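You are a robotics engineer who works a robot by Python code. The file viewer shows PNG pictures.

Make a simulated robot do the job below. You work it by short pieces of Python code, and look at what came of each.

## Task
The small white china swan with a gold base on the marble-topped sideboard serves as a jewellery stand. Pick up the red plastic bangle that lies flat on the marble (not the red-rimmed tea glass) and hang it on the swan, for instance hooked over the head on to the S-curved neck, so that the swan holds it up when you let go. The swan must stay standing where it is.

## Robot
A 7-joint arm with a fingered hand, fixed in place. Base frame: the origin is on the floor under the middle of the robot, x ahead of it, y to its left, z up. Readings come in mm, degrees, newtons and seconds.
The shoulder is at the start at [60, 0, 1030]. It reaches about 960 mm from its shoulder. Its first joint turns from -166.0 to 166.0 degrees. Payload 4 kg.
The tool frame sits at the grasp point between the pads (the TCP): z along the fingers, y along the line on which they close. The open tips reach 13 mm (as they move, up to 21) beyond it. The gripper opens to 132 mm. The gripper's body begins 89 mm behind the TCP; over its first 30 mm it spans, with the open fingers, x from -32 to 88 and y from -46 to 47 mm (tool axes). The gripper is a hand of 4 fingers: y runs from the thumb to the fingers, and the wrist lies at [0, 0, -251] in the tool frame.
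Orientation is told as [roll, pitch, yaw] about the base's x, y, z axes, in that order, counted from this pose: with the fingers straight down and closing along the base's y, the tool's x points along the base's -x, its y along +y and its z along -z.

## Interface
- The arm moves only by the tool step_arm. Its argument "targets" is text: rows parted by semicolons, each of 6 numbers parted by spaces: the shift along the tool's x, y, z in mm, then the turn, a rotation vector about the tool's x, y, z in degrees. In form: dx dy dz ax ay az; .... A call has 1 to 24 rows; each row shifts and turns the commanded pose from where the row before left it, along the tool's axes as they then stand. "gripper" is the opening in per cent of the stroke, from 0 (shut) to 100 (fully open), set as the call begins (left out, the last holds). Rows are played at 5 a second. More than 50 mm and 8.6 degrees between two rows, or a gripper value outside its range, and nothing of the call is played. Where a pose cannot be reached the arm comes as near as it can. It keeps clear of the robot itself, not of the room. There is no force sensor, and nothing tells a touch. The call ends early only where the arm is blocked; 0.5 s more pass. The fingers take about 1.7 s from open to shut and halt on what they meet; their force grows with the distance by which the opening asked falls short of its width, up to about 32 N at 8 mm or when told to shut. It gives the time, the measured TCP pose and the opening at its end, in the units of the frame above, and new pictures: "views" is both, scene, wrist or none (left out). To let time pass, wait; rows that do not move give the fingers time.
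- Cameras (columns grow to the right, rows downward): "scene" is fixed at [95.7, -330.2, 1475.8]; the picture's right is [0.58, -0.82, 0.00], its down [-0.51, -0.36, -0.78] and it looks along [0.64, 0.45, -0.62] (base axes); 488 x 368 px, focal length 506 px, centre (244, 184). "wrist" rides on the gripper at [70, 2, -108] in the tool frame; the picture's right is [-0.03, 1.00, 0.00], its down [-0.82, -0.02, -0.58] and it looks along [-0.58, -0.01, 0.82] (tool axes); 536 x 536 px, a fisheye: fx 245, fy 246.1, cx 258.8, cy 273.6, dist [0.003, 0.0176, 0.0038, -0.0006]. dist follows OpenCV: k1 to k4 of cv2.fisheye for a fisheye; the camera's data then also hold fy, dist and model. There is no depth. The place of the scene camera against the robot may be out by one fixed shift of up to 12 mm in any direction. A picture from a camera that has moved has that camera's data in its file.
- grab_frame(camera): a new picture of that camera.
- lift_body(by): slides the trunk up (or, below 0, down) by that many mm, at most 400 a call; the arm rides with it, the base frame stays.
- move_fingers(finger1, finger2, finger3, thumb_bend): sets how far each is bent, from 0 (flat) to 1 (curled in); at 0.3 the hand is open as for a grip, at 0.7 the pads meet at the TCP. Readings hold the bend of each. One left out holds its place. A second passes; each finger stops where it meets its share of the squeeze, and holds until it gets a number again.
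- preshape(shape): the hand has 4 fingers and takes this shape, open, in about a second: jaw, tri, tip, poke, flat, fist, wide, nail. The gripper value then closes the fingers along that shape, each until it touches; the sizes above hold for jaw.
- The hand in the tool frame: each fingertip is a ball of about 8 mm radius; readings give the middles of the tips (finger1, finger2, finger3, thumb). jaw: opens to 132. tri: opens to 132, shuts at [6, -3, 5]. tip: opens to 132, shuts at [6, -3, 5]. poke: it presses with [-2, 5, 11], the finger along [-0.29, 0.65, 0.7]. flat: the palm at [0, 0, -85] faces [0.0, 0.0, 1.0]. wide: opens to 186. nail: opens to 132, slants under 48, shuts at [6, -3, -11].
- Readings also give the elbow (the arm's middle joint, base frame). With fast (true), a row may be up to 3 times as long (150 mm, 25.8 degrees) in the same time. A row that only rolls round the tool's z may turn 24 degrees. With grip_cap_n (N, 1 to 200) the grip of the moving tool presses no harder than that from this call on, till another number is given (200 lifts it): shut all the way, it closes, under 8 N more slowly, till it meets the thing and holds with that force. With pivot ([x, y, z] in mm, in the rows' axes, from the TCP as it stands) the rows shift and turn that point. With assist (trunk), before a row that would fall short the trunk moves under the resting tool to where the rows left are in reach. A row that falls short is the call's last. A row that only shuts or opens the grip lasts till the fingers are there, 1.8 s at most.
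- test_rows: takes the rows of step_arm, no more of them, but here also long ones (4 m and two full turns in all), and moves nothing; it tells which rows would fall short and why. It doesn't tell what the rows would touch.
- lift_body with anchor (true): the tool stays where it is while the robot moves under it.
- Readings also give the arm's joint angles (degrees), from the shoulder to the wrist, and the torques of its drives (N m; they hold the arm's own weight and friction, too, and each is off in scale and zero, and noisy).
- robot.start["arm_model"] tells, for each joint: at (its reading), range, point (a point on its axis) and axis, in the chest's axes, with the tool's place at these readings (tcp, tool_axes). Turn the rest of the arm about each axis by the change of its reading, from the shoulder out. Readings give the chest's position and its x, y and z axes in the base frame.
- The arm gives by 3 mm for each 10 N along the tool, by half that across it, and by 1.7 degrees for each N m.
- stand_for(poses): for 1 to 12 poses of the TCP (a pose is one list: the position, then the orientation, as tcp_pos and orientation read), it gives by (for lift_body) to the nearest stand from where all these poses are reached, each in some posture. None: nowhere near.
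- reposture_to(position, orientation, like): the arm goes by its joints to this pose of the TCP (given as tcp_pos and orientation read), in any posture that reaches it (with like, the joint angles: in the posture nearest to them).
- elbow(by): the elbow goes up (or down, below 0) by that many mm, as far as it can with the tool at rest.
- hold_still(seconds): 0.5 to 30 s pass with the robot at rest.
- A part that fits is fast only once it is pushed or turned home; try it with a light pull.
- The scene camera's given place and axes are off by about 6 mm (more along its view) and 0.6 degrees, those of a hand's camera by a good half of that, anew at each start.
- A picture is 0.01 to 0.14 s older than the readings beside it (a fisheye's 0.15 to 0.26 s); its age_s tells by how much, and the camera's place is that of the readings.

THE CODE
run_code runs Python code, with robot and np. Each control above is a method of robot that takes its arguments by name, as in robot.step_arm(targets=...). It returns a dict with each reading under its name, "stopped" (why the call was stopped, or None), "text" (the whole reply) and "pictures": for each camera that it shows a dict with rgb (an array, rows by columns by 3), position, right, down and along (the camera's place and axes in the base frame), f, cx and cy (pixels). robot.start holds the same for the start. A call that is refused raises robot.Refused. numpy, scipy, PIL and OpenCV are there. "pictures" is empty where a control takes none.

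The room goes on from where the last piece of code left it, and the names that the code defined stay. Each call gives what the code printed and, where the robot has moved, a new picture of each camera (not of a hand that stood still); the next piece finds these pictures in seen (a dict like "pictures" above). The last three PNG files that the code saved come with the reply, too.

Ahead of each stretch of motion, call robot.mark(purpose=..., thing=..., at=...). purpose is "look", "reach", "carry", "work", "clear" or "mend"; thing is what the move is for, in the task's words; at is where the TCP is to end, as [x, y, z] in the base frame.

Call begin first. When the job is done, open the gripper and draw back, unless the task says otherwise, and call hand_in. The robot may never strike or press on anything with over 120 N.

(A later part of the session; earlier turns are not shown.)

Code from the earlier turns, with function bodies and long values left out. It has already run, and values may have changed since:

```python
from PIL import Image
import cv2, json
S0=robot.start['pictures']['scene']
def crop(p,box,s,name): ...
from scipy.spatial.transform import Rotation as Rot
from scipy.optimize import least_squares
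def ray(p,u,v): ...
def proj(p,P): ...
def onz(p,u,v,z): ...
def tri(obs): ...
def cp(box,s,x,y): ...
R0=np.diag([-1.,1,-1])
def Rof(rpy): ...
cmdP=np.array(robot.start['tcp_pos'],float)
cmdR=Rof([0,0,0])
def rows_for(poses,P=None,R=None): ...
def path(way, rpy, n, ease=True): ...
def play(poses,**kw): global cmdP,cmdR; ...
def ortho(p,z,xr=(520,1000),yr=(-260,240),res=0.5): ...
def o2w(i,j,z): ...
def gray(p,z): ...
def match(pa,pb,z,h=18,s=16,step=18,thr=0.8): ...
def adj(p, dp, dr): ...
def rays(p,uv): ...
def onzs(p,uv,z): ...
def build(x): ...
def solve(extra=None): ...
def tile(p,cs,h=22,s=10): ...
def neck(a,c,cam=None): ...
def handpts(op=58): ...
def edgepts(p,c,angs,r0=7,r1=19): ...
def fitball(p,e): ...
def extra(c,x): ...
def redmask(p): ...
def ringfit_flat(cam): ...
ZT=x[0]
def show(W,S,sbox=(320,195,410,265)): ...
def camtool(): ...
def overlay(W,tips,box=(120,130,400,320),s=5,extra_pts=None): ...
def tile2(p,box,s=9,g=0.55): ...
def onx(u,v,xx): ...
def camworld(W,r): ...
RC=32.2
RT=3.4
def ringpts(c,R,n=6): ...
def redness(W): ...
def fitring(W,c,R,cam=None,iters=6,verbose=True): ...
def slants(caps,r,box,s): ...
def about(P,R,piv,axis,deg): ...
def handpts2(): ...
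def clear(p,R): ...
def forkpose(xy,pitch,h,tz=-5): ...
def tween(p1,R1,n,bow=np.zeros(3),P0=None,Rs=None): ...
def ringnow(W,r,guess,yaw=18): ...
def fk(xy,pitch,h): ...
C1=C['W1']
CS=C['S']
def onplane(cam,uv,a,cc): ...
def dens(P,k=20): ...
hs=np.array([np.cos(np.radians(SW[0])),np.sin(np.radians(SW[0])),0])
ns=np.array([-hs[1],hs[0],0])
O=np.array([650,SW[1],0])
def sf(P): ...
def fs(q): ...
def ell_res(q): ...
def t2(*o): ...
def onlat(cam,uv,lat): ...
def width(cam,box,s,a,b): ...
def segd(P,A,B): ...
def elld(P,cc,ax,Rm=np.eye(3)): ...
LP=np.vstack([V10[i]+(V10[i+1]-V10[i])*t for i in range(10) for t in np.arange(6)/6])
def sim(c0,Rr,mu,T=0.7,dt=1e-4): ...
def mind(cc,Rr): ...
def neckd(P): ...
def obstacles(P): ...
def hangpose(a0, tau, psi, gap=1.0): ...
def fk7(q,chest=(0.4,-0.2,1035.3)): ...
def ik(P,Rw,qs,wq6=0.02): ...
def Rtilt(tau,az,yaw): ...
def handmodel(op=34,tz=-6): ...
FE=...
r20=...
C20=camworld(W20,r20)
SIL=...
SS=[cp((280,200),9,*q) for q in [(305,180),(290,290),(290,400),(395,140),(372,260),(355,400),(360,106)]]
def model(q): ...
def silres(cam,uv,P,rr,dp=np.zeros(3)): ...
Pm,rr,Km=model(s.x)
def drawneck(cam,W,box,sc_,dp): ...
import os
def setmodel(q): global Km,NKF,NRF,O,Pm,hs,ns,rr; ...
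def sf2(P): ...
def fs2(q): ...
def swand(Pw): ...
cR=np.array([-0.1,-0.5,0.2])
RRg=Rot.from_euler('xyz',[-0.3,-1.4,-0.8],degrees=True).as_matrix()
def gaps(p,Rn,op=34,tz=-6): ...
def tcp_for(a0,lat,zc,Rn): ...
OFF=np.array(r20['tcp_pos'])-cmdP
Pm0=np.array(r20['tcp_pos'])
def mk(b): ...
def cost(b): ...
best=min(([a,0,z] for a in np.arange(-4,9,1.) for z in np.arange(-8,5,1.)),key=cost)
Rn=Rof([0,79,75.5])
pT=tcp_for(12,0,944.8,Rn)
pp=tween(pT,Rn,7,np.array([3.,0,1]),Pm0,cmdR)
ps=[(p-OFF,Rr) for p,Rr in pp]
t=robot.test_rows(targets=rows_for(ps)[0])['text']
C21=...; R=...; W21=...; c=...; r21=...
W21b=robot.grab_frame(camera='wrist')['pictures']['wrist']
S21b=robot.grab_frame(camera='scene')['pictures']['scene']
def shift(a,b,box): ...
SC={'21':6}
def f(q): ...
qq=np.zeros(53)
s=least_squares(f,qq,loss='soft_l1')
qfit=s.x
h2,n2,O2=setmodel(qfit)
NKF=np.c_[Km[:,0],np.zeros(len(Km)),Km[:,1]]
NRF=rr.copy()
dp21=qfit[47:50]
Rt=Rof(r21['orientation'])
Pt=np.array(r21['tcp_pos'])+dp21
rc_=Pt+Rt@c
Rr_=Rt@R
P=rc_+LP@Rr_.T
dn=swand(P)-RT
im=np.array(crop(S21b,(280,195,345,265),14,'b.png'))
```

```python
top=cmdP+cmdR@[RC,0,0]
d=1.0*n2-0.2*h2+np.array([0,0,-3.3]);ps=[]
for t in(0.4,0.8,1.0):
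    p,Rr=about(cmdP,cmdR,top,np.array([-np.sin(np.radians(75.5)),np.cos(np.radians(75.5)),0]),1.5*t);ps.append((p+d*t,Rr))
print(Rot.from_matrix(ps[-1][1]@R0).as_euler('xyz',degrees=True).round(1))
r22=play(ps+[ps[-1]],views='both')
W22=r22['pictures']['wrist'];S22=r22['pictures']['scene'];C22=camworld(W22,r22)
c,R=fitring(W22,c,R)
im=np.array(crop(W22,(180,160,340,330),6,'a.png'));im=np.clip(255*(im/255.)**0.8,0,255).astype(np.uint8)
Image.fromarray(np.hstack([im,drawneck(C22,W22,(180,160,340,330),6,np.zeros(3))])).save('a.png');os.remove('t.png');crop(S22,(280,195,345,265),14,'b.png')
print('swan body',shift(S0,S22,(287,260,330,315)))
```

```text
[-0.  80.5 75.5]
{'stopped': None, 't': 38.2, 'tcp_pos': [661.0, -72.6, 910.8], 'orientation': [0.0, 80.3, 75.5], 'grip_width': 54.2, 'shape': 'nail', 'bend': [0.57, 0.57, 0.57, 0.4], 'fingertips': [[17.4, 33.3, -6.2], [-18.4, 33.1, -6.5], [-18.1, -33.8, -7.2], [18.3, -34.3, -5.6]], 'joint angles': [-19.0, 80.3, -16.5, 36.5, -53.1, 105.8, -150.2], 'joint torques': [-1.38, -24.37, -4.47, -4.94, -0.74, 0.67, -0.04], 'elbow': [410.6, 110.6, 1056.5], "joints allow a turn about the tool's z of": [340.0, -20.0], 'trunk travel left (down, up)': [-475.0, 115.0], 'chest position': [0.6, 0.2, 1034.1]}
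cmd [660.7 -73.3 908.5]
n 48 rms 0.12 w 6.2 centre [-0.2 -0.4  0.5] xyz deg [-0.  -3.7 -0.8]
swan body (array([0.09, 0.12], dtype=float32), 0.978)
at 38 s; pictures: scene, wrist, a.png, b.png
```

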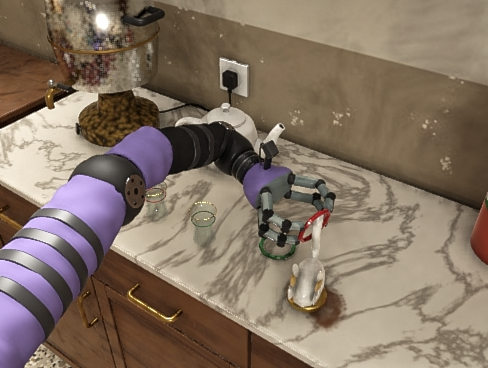

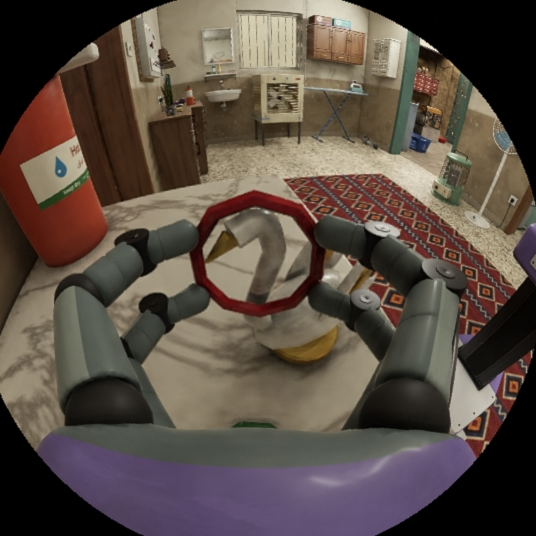

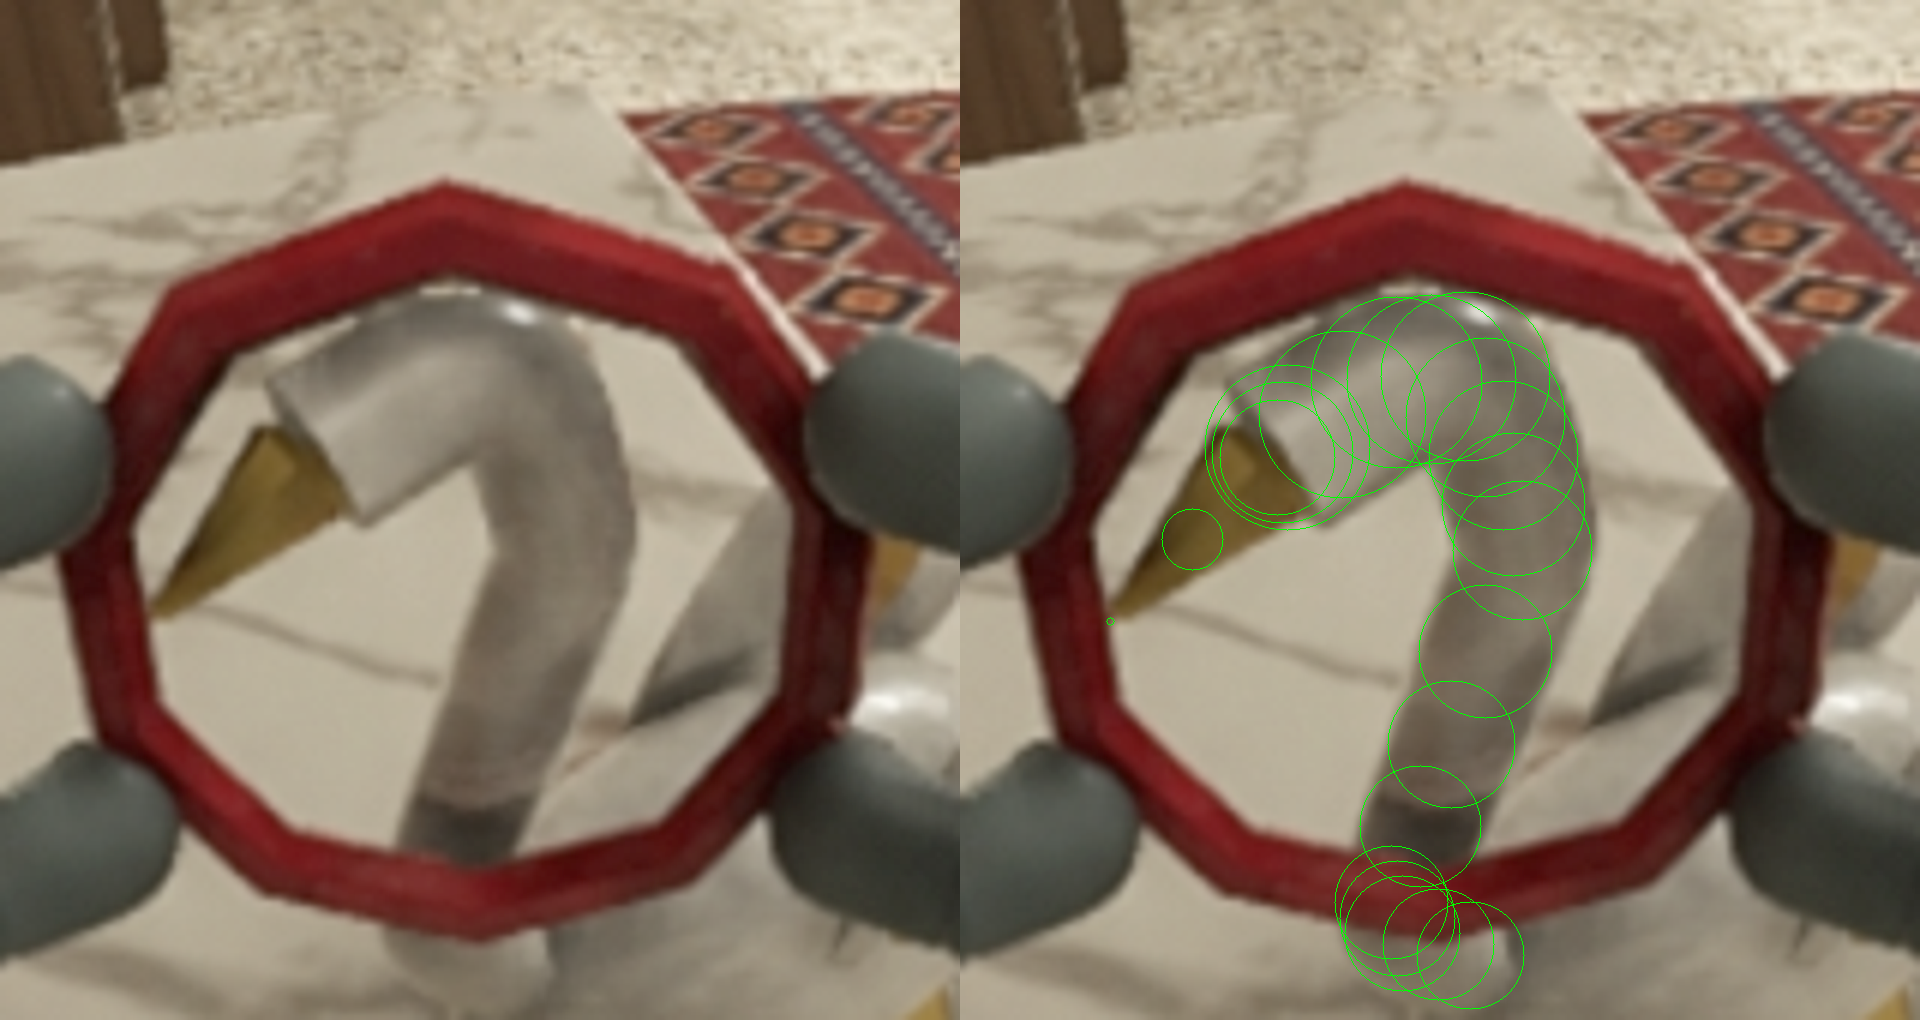

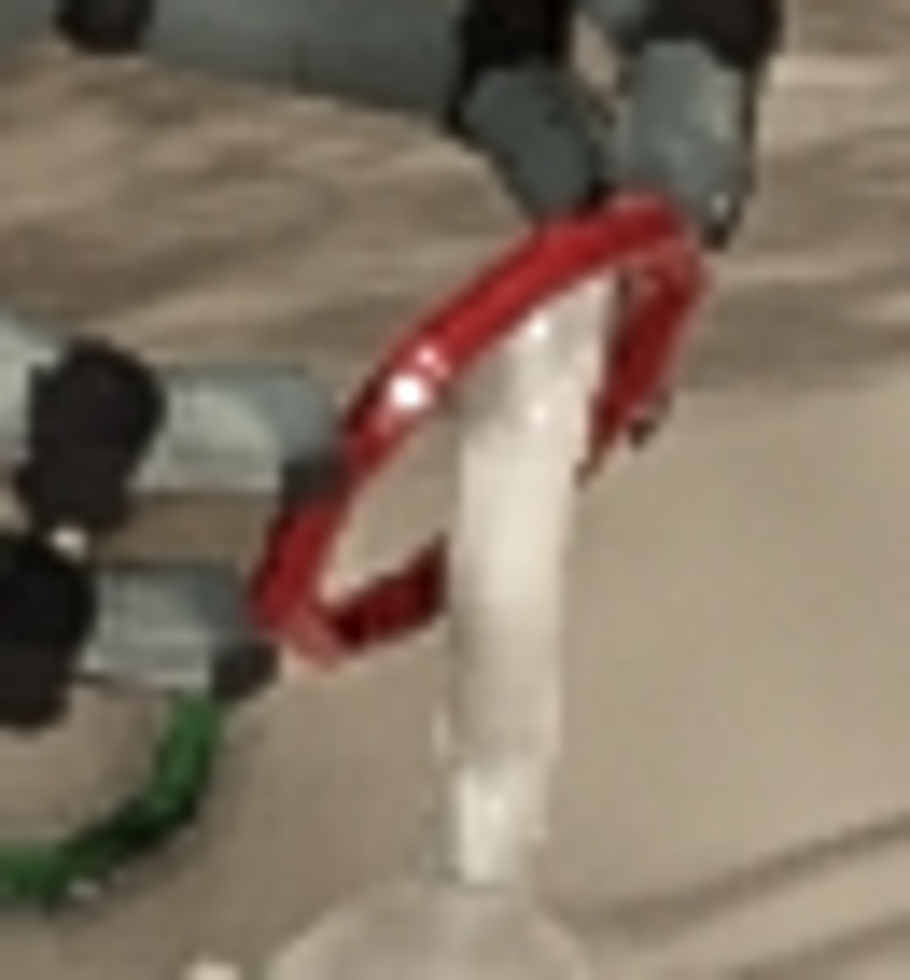

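```python
pts22=[(310,355),(350,327),(400,300),(450,293),(575,335),(600,380),(622,450),(636,530),(628,585),(590,680),(550,770),(522,830),(400,502),(440,480),(495,555),(472,625),(438,720),(402,820),(210,525),(255,565)]
def f(dp): return np.r_[silres(C22,[cp((180,160),6,*p) for p in pts22],Pm,rr,dp)/0.25,dp/0.9,(proj(C22,Pm[-1]-dp)[0]-cp((180,160),6,155,620))/0.6]
dp22=least_squares(f,np.zeros(3),loss='soft_l1').x;print(dp22.round(1))
Rt=Rof(r22['orientation']);Pt=np.array(r22['tcp_pos'])+dp22;F2=np.c_[h2,n2,[0,0,1]]
poses=[]
for nm,cc_,Rr_ in(('fit',c,R),('less tilt',c,Rot.from_euler('xyz',[0,-1.8,-0.8],degrees=True).as_matrix())):
    P=Pt+Rt@cc_+LP@(Rt@Rr_).T;dn=swand(P)-RT
    print(nm,'top corner',sf2(P[0]).round(1),'gap top',dn[P[:,2]>925].min().round(1),sf2(P[dn.argmin()]).round(1),'gap bottom',dn[P[:,2]<905].min().round(1))
    poses.append((sf2(Pt+Rt@cc_)[0],F2.T@Rt@Rr_))
cases=[]
for k,(cc_,Rr_) in enumerate(poses):
    for dz in(0,-0.8):
        for da in(-1.5,0,1.5):
            for mu in(0.25,0.33,0.45,0.7): cases.append((k,dz,da,mu,cc_+[da,0,dz+0.1],Rr_))
X,RR,low,vv=sim([q[4] for q in cases],[q[5] for q in cases],[q[3] for q in cases],T=0.9,dt=1.5e-4)
for i in range(0,len(cases),4):
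    s_=''
    for j in range(i,i+4):
        P=X[j]+LP@RR[j].T;top=P[P[:,2].argmax()];n=-RR[j][:,2]
        s_+=' |'+(' %4.1f/%3.0f'%(top[0],np.degrees(np.arctan2(n[1],n[0]))) if top[2]>930 else '  %7s'%('back' if top[0]<6 else 'front'))
    print(cases[i][:3],s_)
```

```text
[ 0.4 -0.1 -0.1]
fit top corner [[ 10.4  -0.6 941.7]] gap top 1.8 [[ 15.8  -3.7 939.6]] gap bottom 4.8
less tilt top corner [[ 10.9   0.3 942. ]] gap top 1.9 [[ 16.4  -2.8 939.9]] gap bottom 3.7
(0, 0, -1.5)  |  9.7/ 55 |  9.6/ 36 |  9.8/ 21 |  8.1/ 71
(0, 0, 0)  | 11.2/ 29 | 10.7/ 41 | 10.3/ 57 | 10.2/ 68
(0, 0, 1.5)  | 11.9/ 56 | 12.0/ 56 | 12.0/ 56 | 12.1/ 55
(0, -0.8, -1.5)  |  9.8/ 54 |  9.6/ 36 |  9.9/ 18 |  8.1/ 70
(0, -0.8, 0)  | 11.1/ 30 | 10.6/ 43 | 10.3/ 57 | 10.2/ 68
(0, -0.8, 1.5)  | 12.0/ 56 | 12.0/ 56 | 12.1/ 56 | 12.1/ 56
(1, 0, -1.5)  | 10.8/ 20 | 11.2/  6 | 10.5/ 18 |  8.9/ 59
(1, 0, 0)  | 14.3/ 19 | 12.0/ 24 | 11.3/ 42 | 10.8/ 59
(1, 0, 1.5)  | 12.5/ 55 | 12.5/ 56 | 12.5/ 56 | 12.6/ 56
(1, -0.8, -1.5)  | 10.8/ 20 | 11.1/  7 | 10.6/ 18 |  9.0/ 59
(1, -0.8, 0)  | 15.1/ 13 | 12.0/ 23 | 11.3/ 42 | 10.8/ 59
(1, -0.8, 1.5)  | 12.5/ 55 | 12.5/ 56 | 12.5/ 56 | 12.6/ 56
at 38 s; pictures: none, as the robot has not moved
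```

```python
d=1.2*h2+np.array([0,0,-1.2]);p0=cmdP.copy()
r23=play([(p0+d*t,cmdR) for t in(0.6,1,1)],views='wrist')
W23=r23['pictures']['wrist']
Rt=Rof(r23['orientation']);P=np.array(r23['tcp_pos'])+Rt@c+LP@(Rt@R).T;dn=swand(P)-RT
print('top corner',sf2(P[0]).round(1),'gap',dn.min().round(1),'neck shift px',shift(W22,W23,(215,212,295,290)))
Image.fromarray(drawneck(camworld(W23,r23),W23,(180,160,340,330),6,np.zeros(3))).save('a.png');os.remove('t.png')
```

```text
{'stopped': None, 't': 38.9, 'tcp_pos': [661.4, -72.6, 910.4], 'orientation': [-0.6, 80.5, 75.0], 'grip_width': 54.2, 'shape': 'nail', 'bend': [0.57, 0.57, 0.57, 0.4], 'fingertips': [[17.4, 33.3, -6.2], [-18.4, 33.1, -6.5], [-18.1, -33.8, -7.2], [18.3, -34.3, -5.6]], 'joint angles': [-18.9, 80.6, -16.5, 35.9, -53.2, 106.0, -150.3], 'joint torques': [-1.88, -22.13, -3.18, -4.39, 0.11, 0.24, -0.01], 'elbow': [415.1, 111.5, 1053.2], "joints allow a turn about the tool's z of": [340.0, -20.0], 'trunk travel left (down, up)': [-475.0, 115.0], 'chest position': [0.3, 0.2, 1034.1]}
cmd [661.8 -72.9 907.3]
top corner [[ 10.4  -0.4 941.5]] gap 1.5 neck shift px (array([ 0.97, -0.78], dtype=float32), 0.974)
at 39 s; pictures: scene, wrist, a.png
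```

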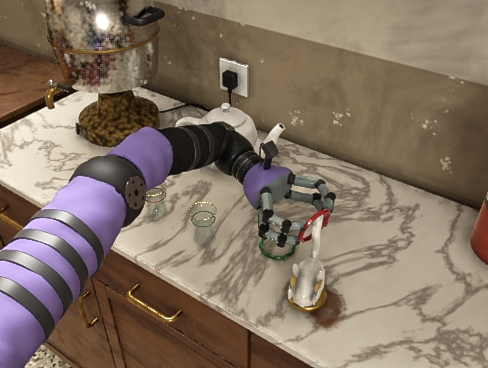

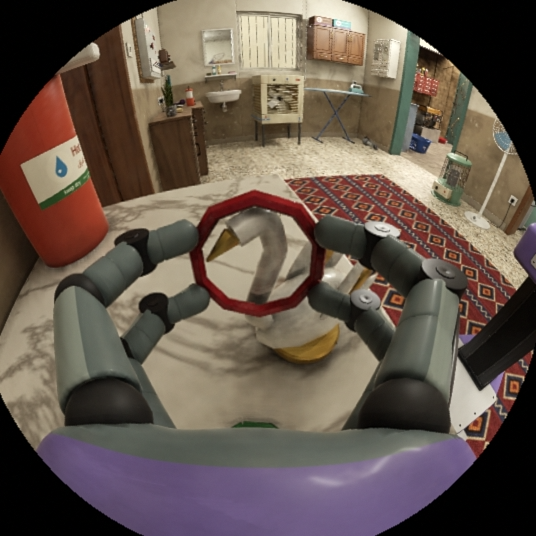

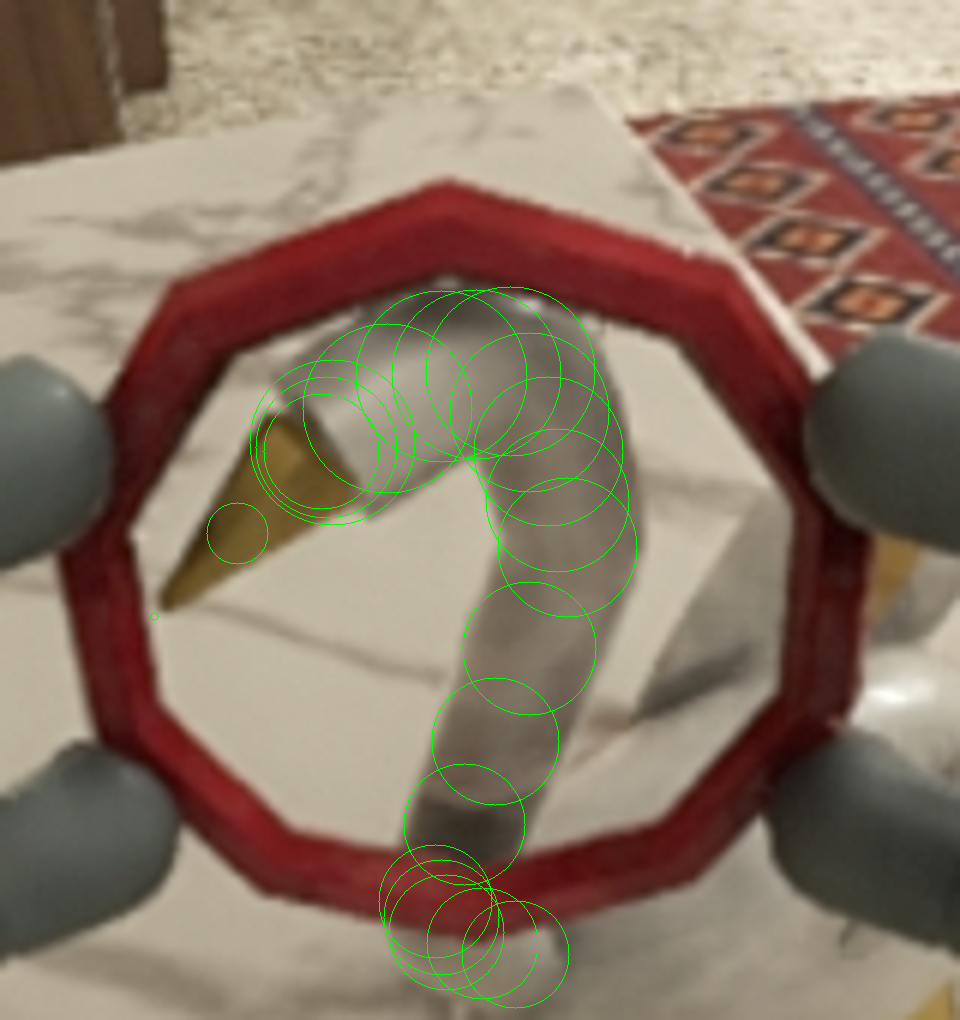

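```python
d=-1.6*cmdR[:,2]+0.4*h2+np.array([0,0,0.9]);p0=cmdP.copy()
r24=play([(p0+d,cmdR),(p0+d,cmdR)])
print(gaps(np.array(r24['tcp_pos']),Rof(r24['orientation']),49,5))
robot.mark(purpose="clear",thing="red plastic bangle",at=[680,-10,925])
r25=play([(cmdP,cmdR)]*5,gripper=62,views='both')
W25=r25['pictures']['wrist'];S25=r25['pictures']['scene']
im=np.array(crop(W25,(150,150,370,340),6,'a.png'));Image.fromarray(np.clip(255*(im/255.)**0.8,0,255).astype(np.uint8)).save('a.png');crop(S25,(270,180,360,320),8,'b.png')
```

```text
{'stopped': None, 't': 39.4, 'tcp_pos': [662.7, -70.6, 909.6], 'orientation': [-0.5, 80.5, 75.0], 'grip_width': 54.2, 'shape': 'nail', 'bend': [0.57, 0.57, 0.57, 0.4], 'fingertips': [[17.4, 33.3, -6.2], [-18.4, 33.1, -6.5], [-18.1, -33.8, -7.2], [18.1, -35.2, -6.3]], 'joint angles': [-18.9, 81.2, -16.5, 34.6, -53.2, 106.5, -150.9], 'joint torques': [-1.36, -23.43, -3.66, -4.67, -0.2, 0.41, 0.03], 'elbow': [413.6, 110.3, 1048.5], "joints allow a turn about the tool's z of": [340.0, -20.0], 'trunk travel left (down, up)': [-475.0, 115.0], 'chest position': [0.4, 0.2, 1034.0]}
cmd [662.6 -71.2 908.4]
(1.1, 18.9)
{'stopped': None, 't': 41.6, 'tcp_pos': [663.9, -70.8, 909.6], 'orientation': [-0.1, 80.4, 75.7], 'grip_width': 80.2, 'shape': 'nail', 'bend': [0.45, 0.46, 0.45, 0.46], 'fingertips': [[17.9, 49.3, 5.1], [-17.6, 48.4, 5.4], [-17.9, -48.0, 5.0], [17.9, -48.9, 5.3]], 'joint angles': [-18.9, 81.2, -16.5, 34.6, -53.1, 106.5, -150.9], 'joint torques': [-1.29, -24.86, -4.24, -4.83, -0.77, 0.68, 0.04], 'elbow': [413.6, 110.3, 1048.5], "joints allow a turn about the tool's z of": [340.0, -20.0], 'trunk travel left (down, up)': [-475.0, 115.0], 'chest position': [0.6, 0.2, 1034.0]}
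cmd [662.6 -71.2 908.4]
at 42 s; pictures: scene, wrist, a.png, b.png
```

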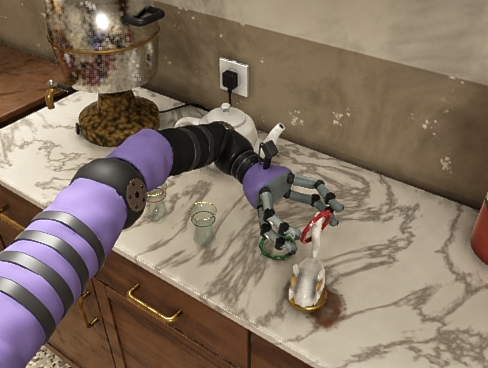

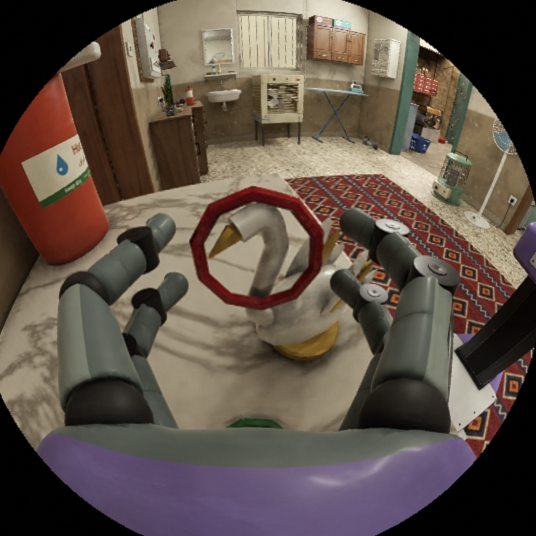

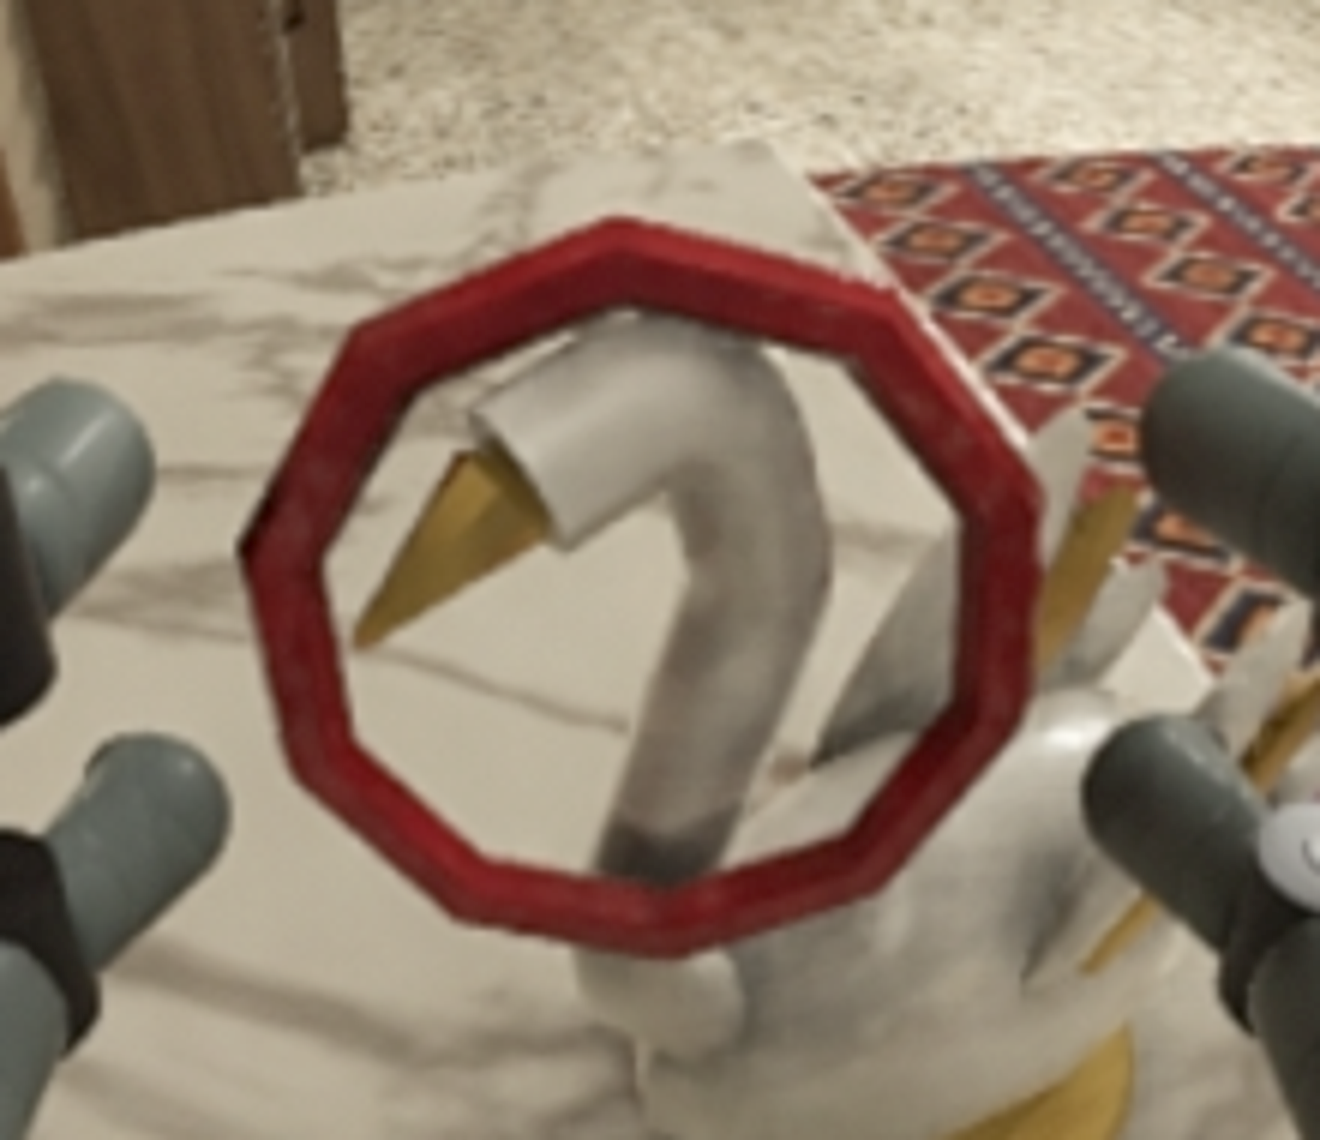

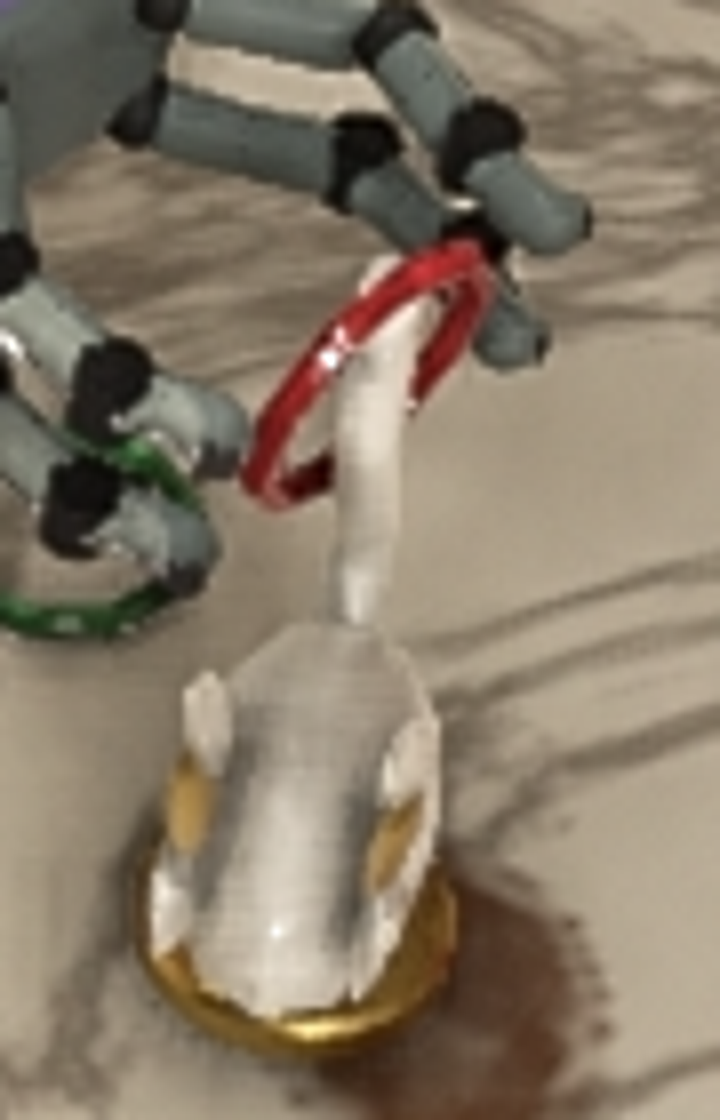

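```python
c,R=fitring(W25,c+[0,0,3],R);Rt=Rof(r25['orientation']);RW=np.array(r25['tcp_pos'])+Rt@c+LP@(Rt@R).T
print('top corner',sf2(RW[0]).round(1),'lowest above marble',(RW[:,2].min()-RT-ZT).round(1))
def hgap(p,Rn,op):
    H=handmodel(op,5);Q=p+H[:,:3]@Rn.T
    return round(float((np.linalg.norm(Q[:,None]-RW[None],axis=2).min(1)-H[:,3]-RT).min()),1),round(float((swand(Q)-H[:,3]).min()),1)
p0=cmdP.copy();u=-cmdR[:,2]
A=[(p0+u*d_+np.array([-0.08*d_*d_/40,0,0]),Rof([0,80.5-2*d_/40,75.5+7*d_/40])) for d_ in(3,9,18,29,40)]
pA=A[-1][0]
B=[(pA+np.array(v),Rof([0,t_,a_])) for v,t_,a_ in(((0,11,6),76.5,84),((-2,22,16),74,85.5),((-4,30,27),71.5,86.5),((-5,35,35),70,87),((-5.5,37,38),69.5,87))]
print([hgap(p+OFF,Rn,48.6) for p,Rn in A],[hgap(p+OFF,Rn,74) for p,Rn in [A[-1]]+B])
print([round(np.linalg.norm(p-251.4*Rn[:,2]-[60,0,1030])) for p,Rn in A+B],B[-1][0]-251.4*B[-1][1][:,2])
t=robot.test_rows(targets=rows_for(A+B)[0])['text'];print(t)
if t.startswith('every') and min(hgap(p+OFF,Rn,48.6)[0] for p,Rn in A)>2.5:
    robot.mark(purpose="clear",thing="red plastic bangle",at=[round(float(v)) for v in B[-1][0]])
    play(A);r27=play(B,gripper=100,views='both')
    W27=r27['pictures']['wrist'];S27=r27['pictures']['scene']
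    crop(W27,(190,150,350,330),6,'a.png');crop(S27,(270,180,360,320),8,'b.png')
```

```text
n 57 rms 0.12 w 6.2 centre [ 0.6 -0.2  5.4] xyz deg [ 2.1 -3.6 -2.6]
top corner [[ 11.3  -4.1 940.6]] lowest above marble 82.7
[(7.4, 20.6), (9.4, 19.4), (13.1, 20.3), (19.1, 24.0), (26.7, 30.3)] [(42.8, 43.8), (50.1, 55.0), (60.3, 65.6), (69.8, 72.6), (76.0, 77.6), (78.7, 79.5)]
[690, 688, 686, 682, 678, 674, 668, 663, 661, 661] [ 676.11844623  239.13492634 1041.07373784]
every row is in reach
fingertips at the last pose, as now bent (base frame): [[615.0, -4.0, 970.0], [617.0, 8.0, 936.0], [714.0, 3.0, 936.0], [713.0, -10.0, 970.0]]
{'stopped': None, 't': 43.1, 'tcp_pos': [671.4, -32.1, 916.9], 'orientation': [-0.2, 78.5, 82.2], 'grip_width': 80.2, 'shape': 'nail', 'bend': [0.45, 0.45, 0.45, 0.46], 'fingertips': [[17.9, 49.3, 5.1], [-17.6, 48.4, 5.4], [-17.9, -48.0, 5.0], [17.9, -48.9, 5.3]], 'joint angles': [-23.5, 76.2, -15.3, 42.6, -53.8, 101.4, -148.7], 'joint torques': [-1.4, -25.16, -4.79, -5.2, -0.79, 0.62, -0.03], 'elbow': [400.9, 137.5, 1078.0], "joints allow a turn about the tool's z of": [340.0, -20.0], 'trunk travel left (down, up)': [-475.0, 115.0], 'chest position': [0.6, 0.2, 1034.0]}
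cmd [669.3 -33.  915. ]
{'stopped': None, 't': 44.3, 'tcp_pos': [665.4, 5.0, 954.7], 'orientation': [0.5, 69.6, 87.4], 'grip_width': 131.3, 'shape': 'nail', 'bend': [0.3, 0.3, 0.3, 0.3], 'fingertips': [[18.6, 74.0, 5.0], [-17.8, 74.2, 5.9], [-17.9, -74.1, 4.6], [19.2, -73.8, 4.2]], 'joint angles': [-26.1, 65.2, -11.7, 51.8, -51.3, 96.8, -149.0], 'joint torques': [-0.84, -23.46, -3.95, -5.51, -0.65, 0.74, -0.05], 'elbow': [379.1, 147.2, 1150.5], "joints allow a turn about the tool's z of": [360.0, -20.0], 'trunk travel left (down, up)': [-475.0, 115.0], 'chest position': [0.6, 0.2, 1034.0]}
cmd [663.8   4.  953. ]
at 44 s; pictures: scene, wrist, a.png, b.png
```

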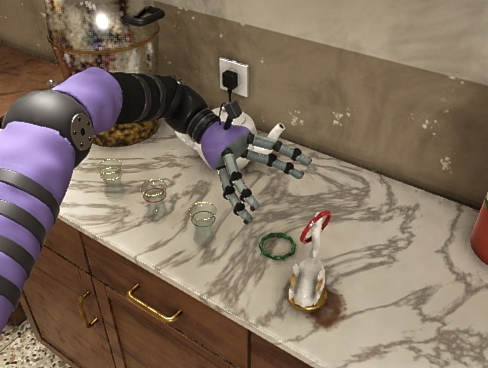

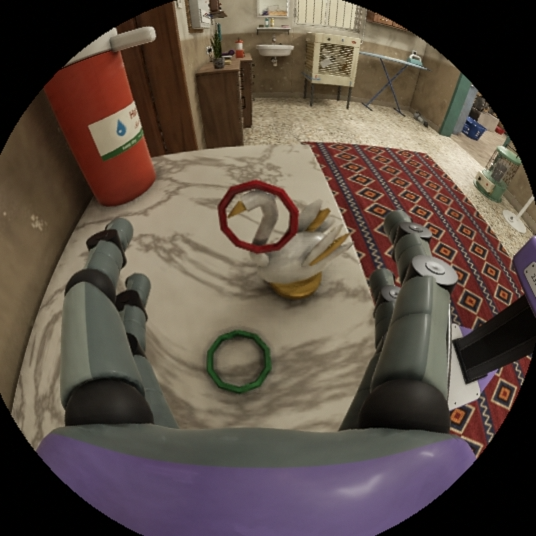

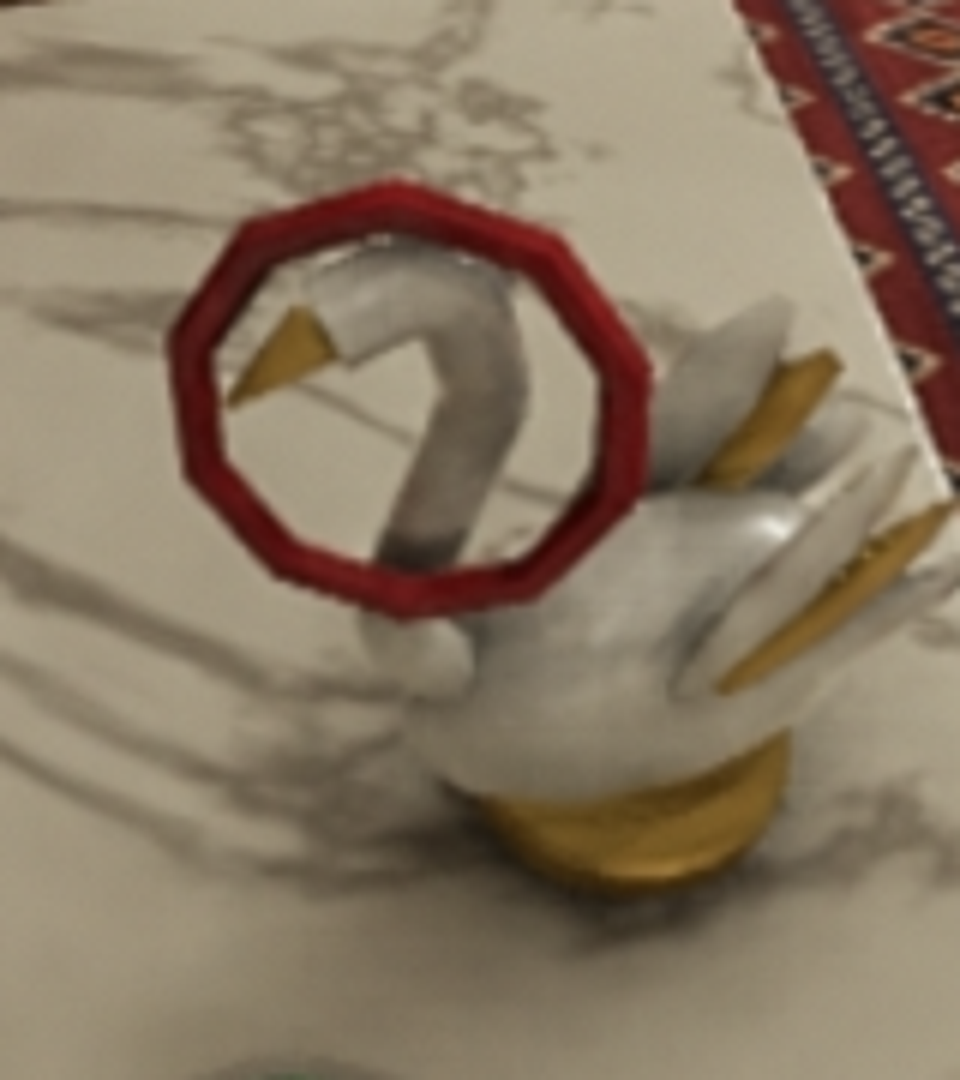

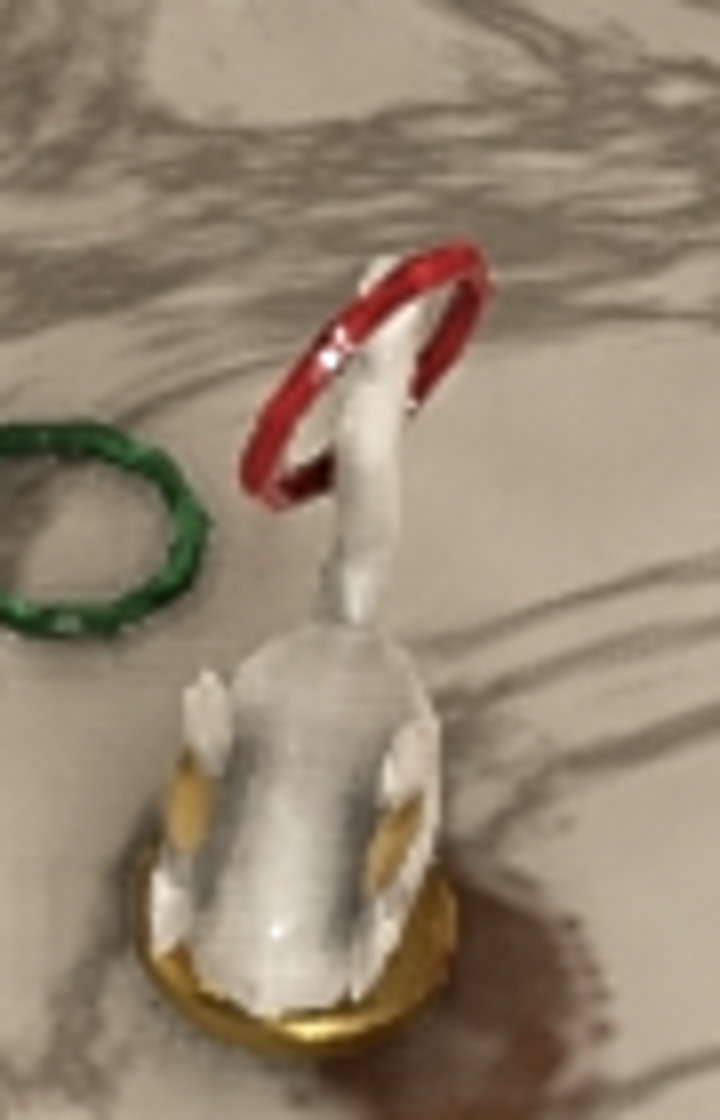

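```python
Wa=robot.grab_frame(camera='wrist')['pictures']['wrist']
robot.hold_still(seconds=5)
Wb=robot.grab_frame(camera='wrist')['pictures']['wrist'];Sb=robot.grab_frame(camera='scene')['pictures']['scene']
def cen(p,box):
    w=np.clip(redness(p)[box[1]:box[3],box[0]:box[2]]-1.6,0,0.6);yy,xx=np.mgrid[:w.shape[0],:w.shape[1]];return np.round([(w*xx).sum()/w.sum(),(w*yy).sum()/w.sum()],2)
print('bangle in wrist px',cen(Wa,(212,175,303,256)),cen(Wb,(212,175,303,256)),'swan px',shift(Wa,Wb,(255,258,325,302)))
print('bangle in scene px',cen(S25,(297,205,335,248)),cen(Sb,(297,205,335,248)))
for n_,b_ in dict(swan=(287,255,330,315),green=(256,230,297,262),glass1=(188,198,220,248),glass2=(137,176,170,222),glass3=(95,156,126,202),spout=(262,120,290,136)).items():
    try: print(n_,shift(S0,Sb,b_))
    except Exception as e: print(n_,'no match')
Image.fromarray(np.hstack([np.array(crop(S0,(80,80,410,330),3,'t.png')),np.array(crop(Sb,(80,80,410,330),3,'t.png'))])).save('a.png');os.remove('t.png')
```

```text
bangle in wrist px [46.95 40.22] [46.71 39.39] swan px (array([-0.63, -1.62], dtype=float32), 0.985)
bangle in scene px [19.7  18.11] [18.51 19.37]
swan (array([0.65, 0.12], dtype=float32), 0.981)
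green (array([0.01, 0.06], dtype=float32), 0.982)
glass1 (array([ 0.  , -0.07], dtype=float32), 0.969)
glass2 (array([-0.08,  0.01], dtype=float32), 0.987)
glass3 (array([0.  , 0.04], dtype=float32), 0.991)
spout (array([-0.05, -0.1 ], dtype=float32), 0.997)
at 49 s; pictures: scene, wrist, a.png
```

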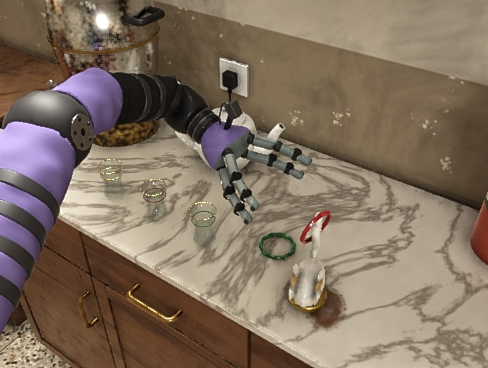

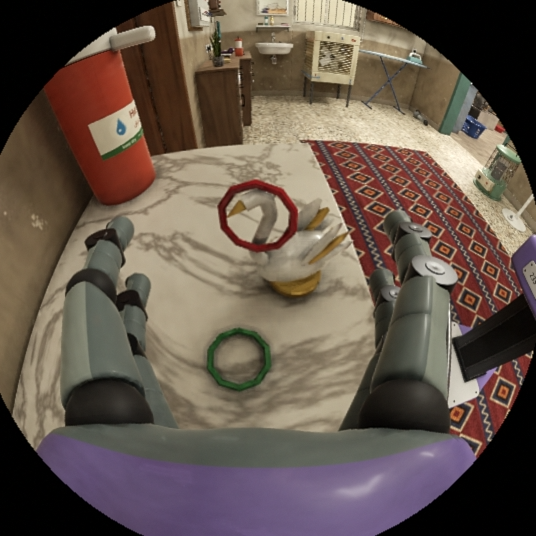

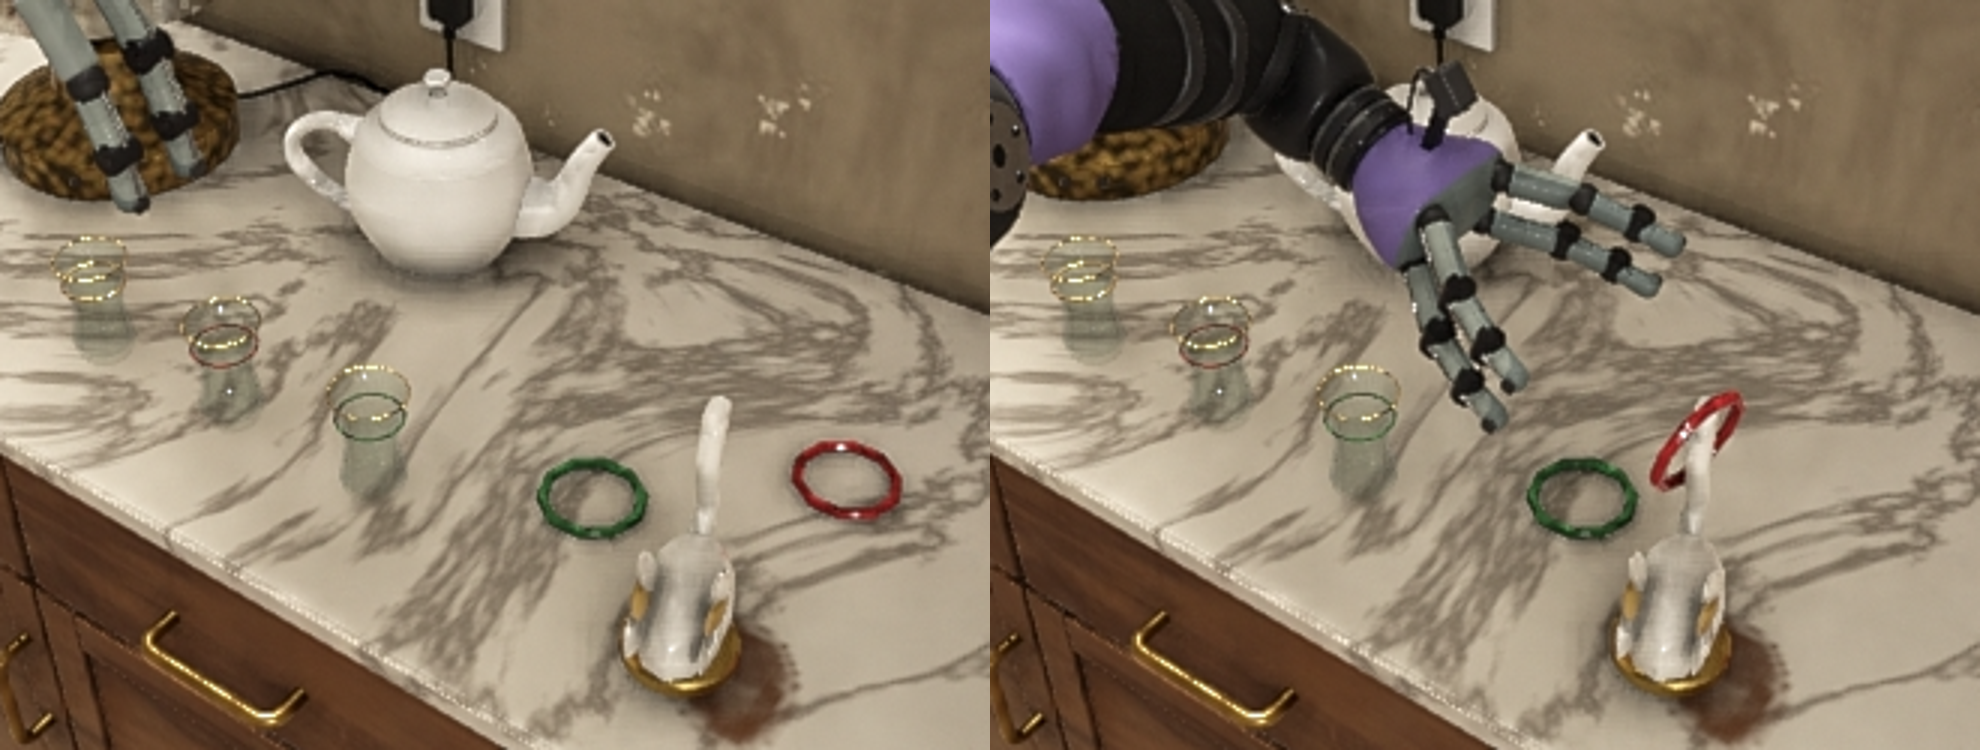

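```python
robot.hold_still(seconds=4)
Wc=robot.grab_frame(camera='wrist')['pictures']['wrist'];Sc=robot.grab_frame(camera='scene')['pictures']['scene']
print('wrist',cen(Wb,(212,175,303,256)),cen(Wc,(212,175,303,256)),shift(Wb,Wc,(212,175,303,256)))
print('scene',[cen(S,(297,205,335,248)).tolist() for S in(S25,S27,Sb,Sc)],shift(S27,Sc,(297,205,335,248)))
print('swan base',shift(S0,Sc,(285,296,330,316)))
Image.fromarray(np.hstack([np.array(crop(S,(280,200,345,320),7,'t.png')) for S in(S0,S25,S27,Sc)])).save('a.png');os.remove('t.png')
```

```text
wrist [46.71 39.39] [46.69 39.41] (array([ 0.  , -0.01], dtype=float32), 1.0)
scene [[19.7, 18.11], [18.5, 19.4], [18.51, 19.37], [18.53, 19.36]] (array([ 0.02, -0.01], dtype=float32), 0.999)
swan base (array([0.82, 0.19], dtype=float32), 0.986)
at 53 s; pictures: scene, wrist, a.png
```

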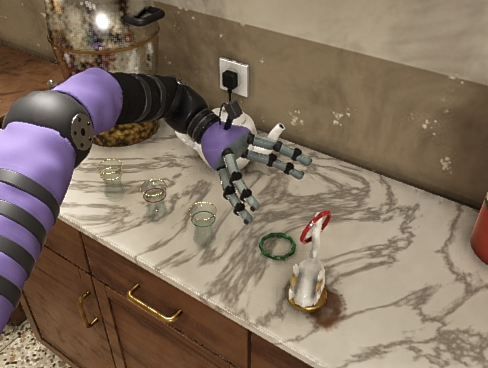

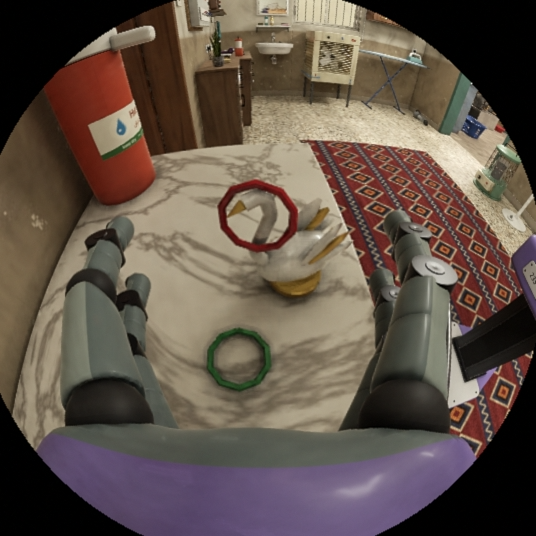

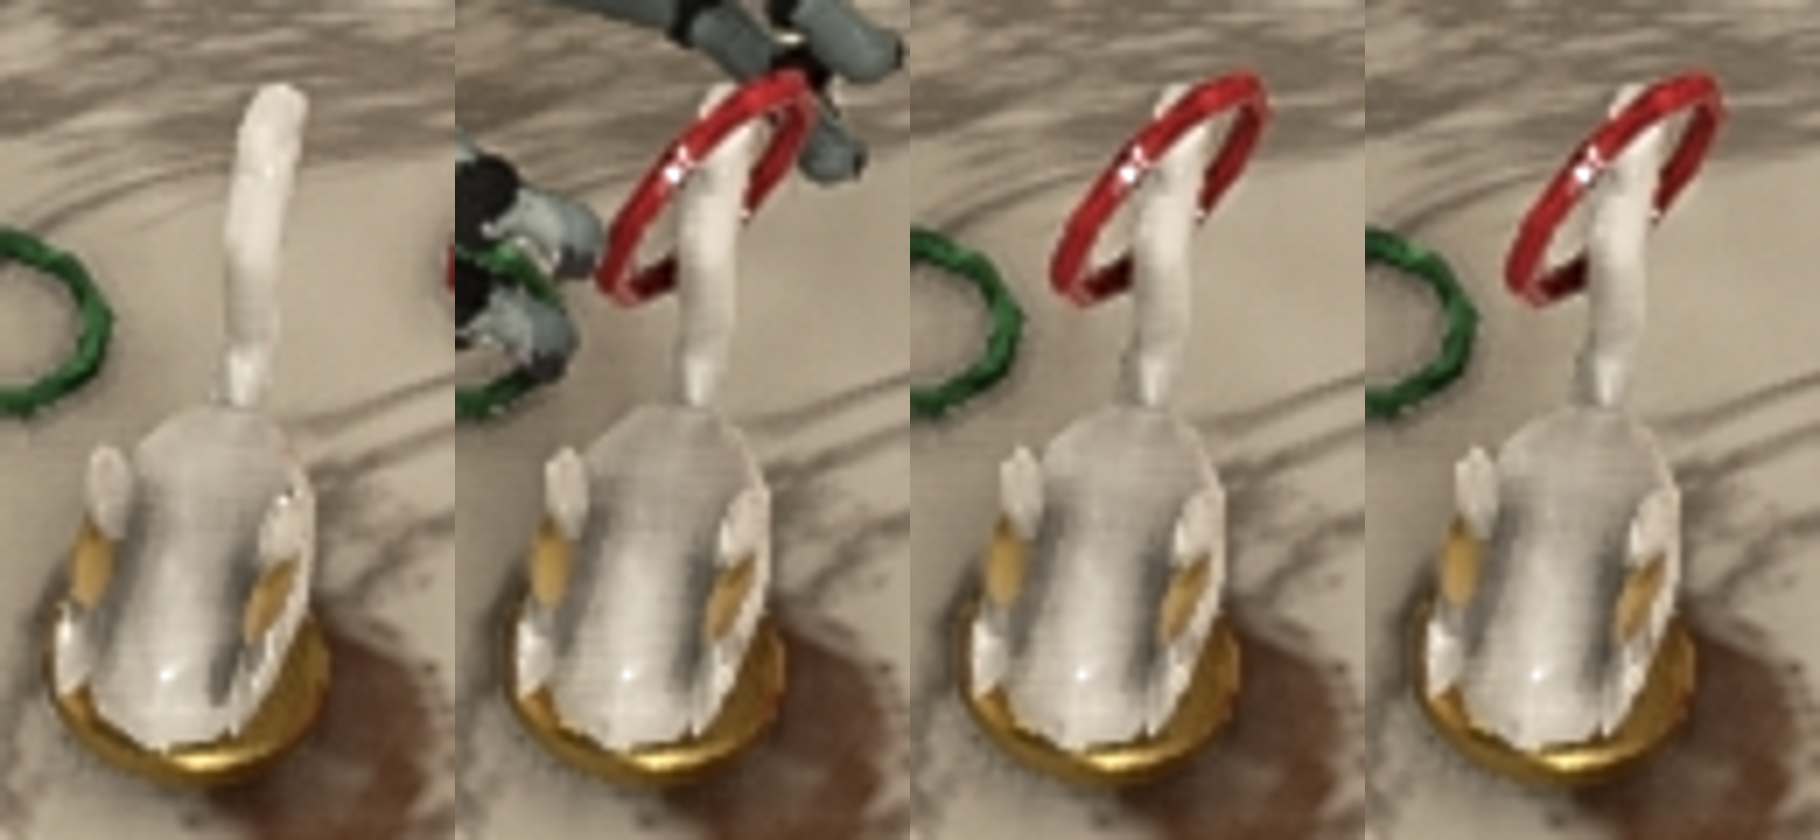

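Request:
hand_in()

```text
Handed in.
```

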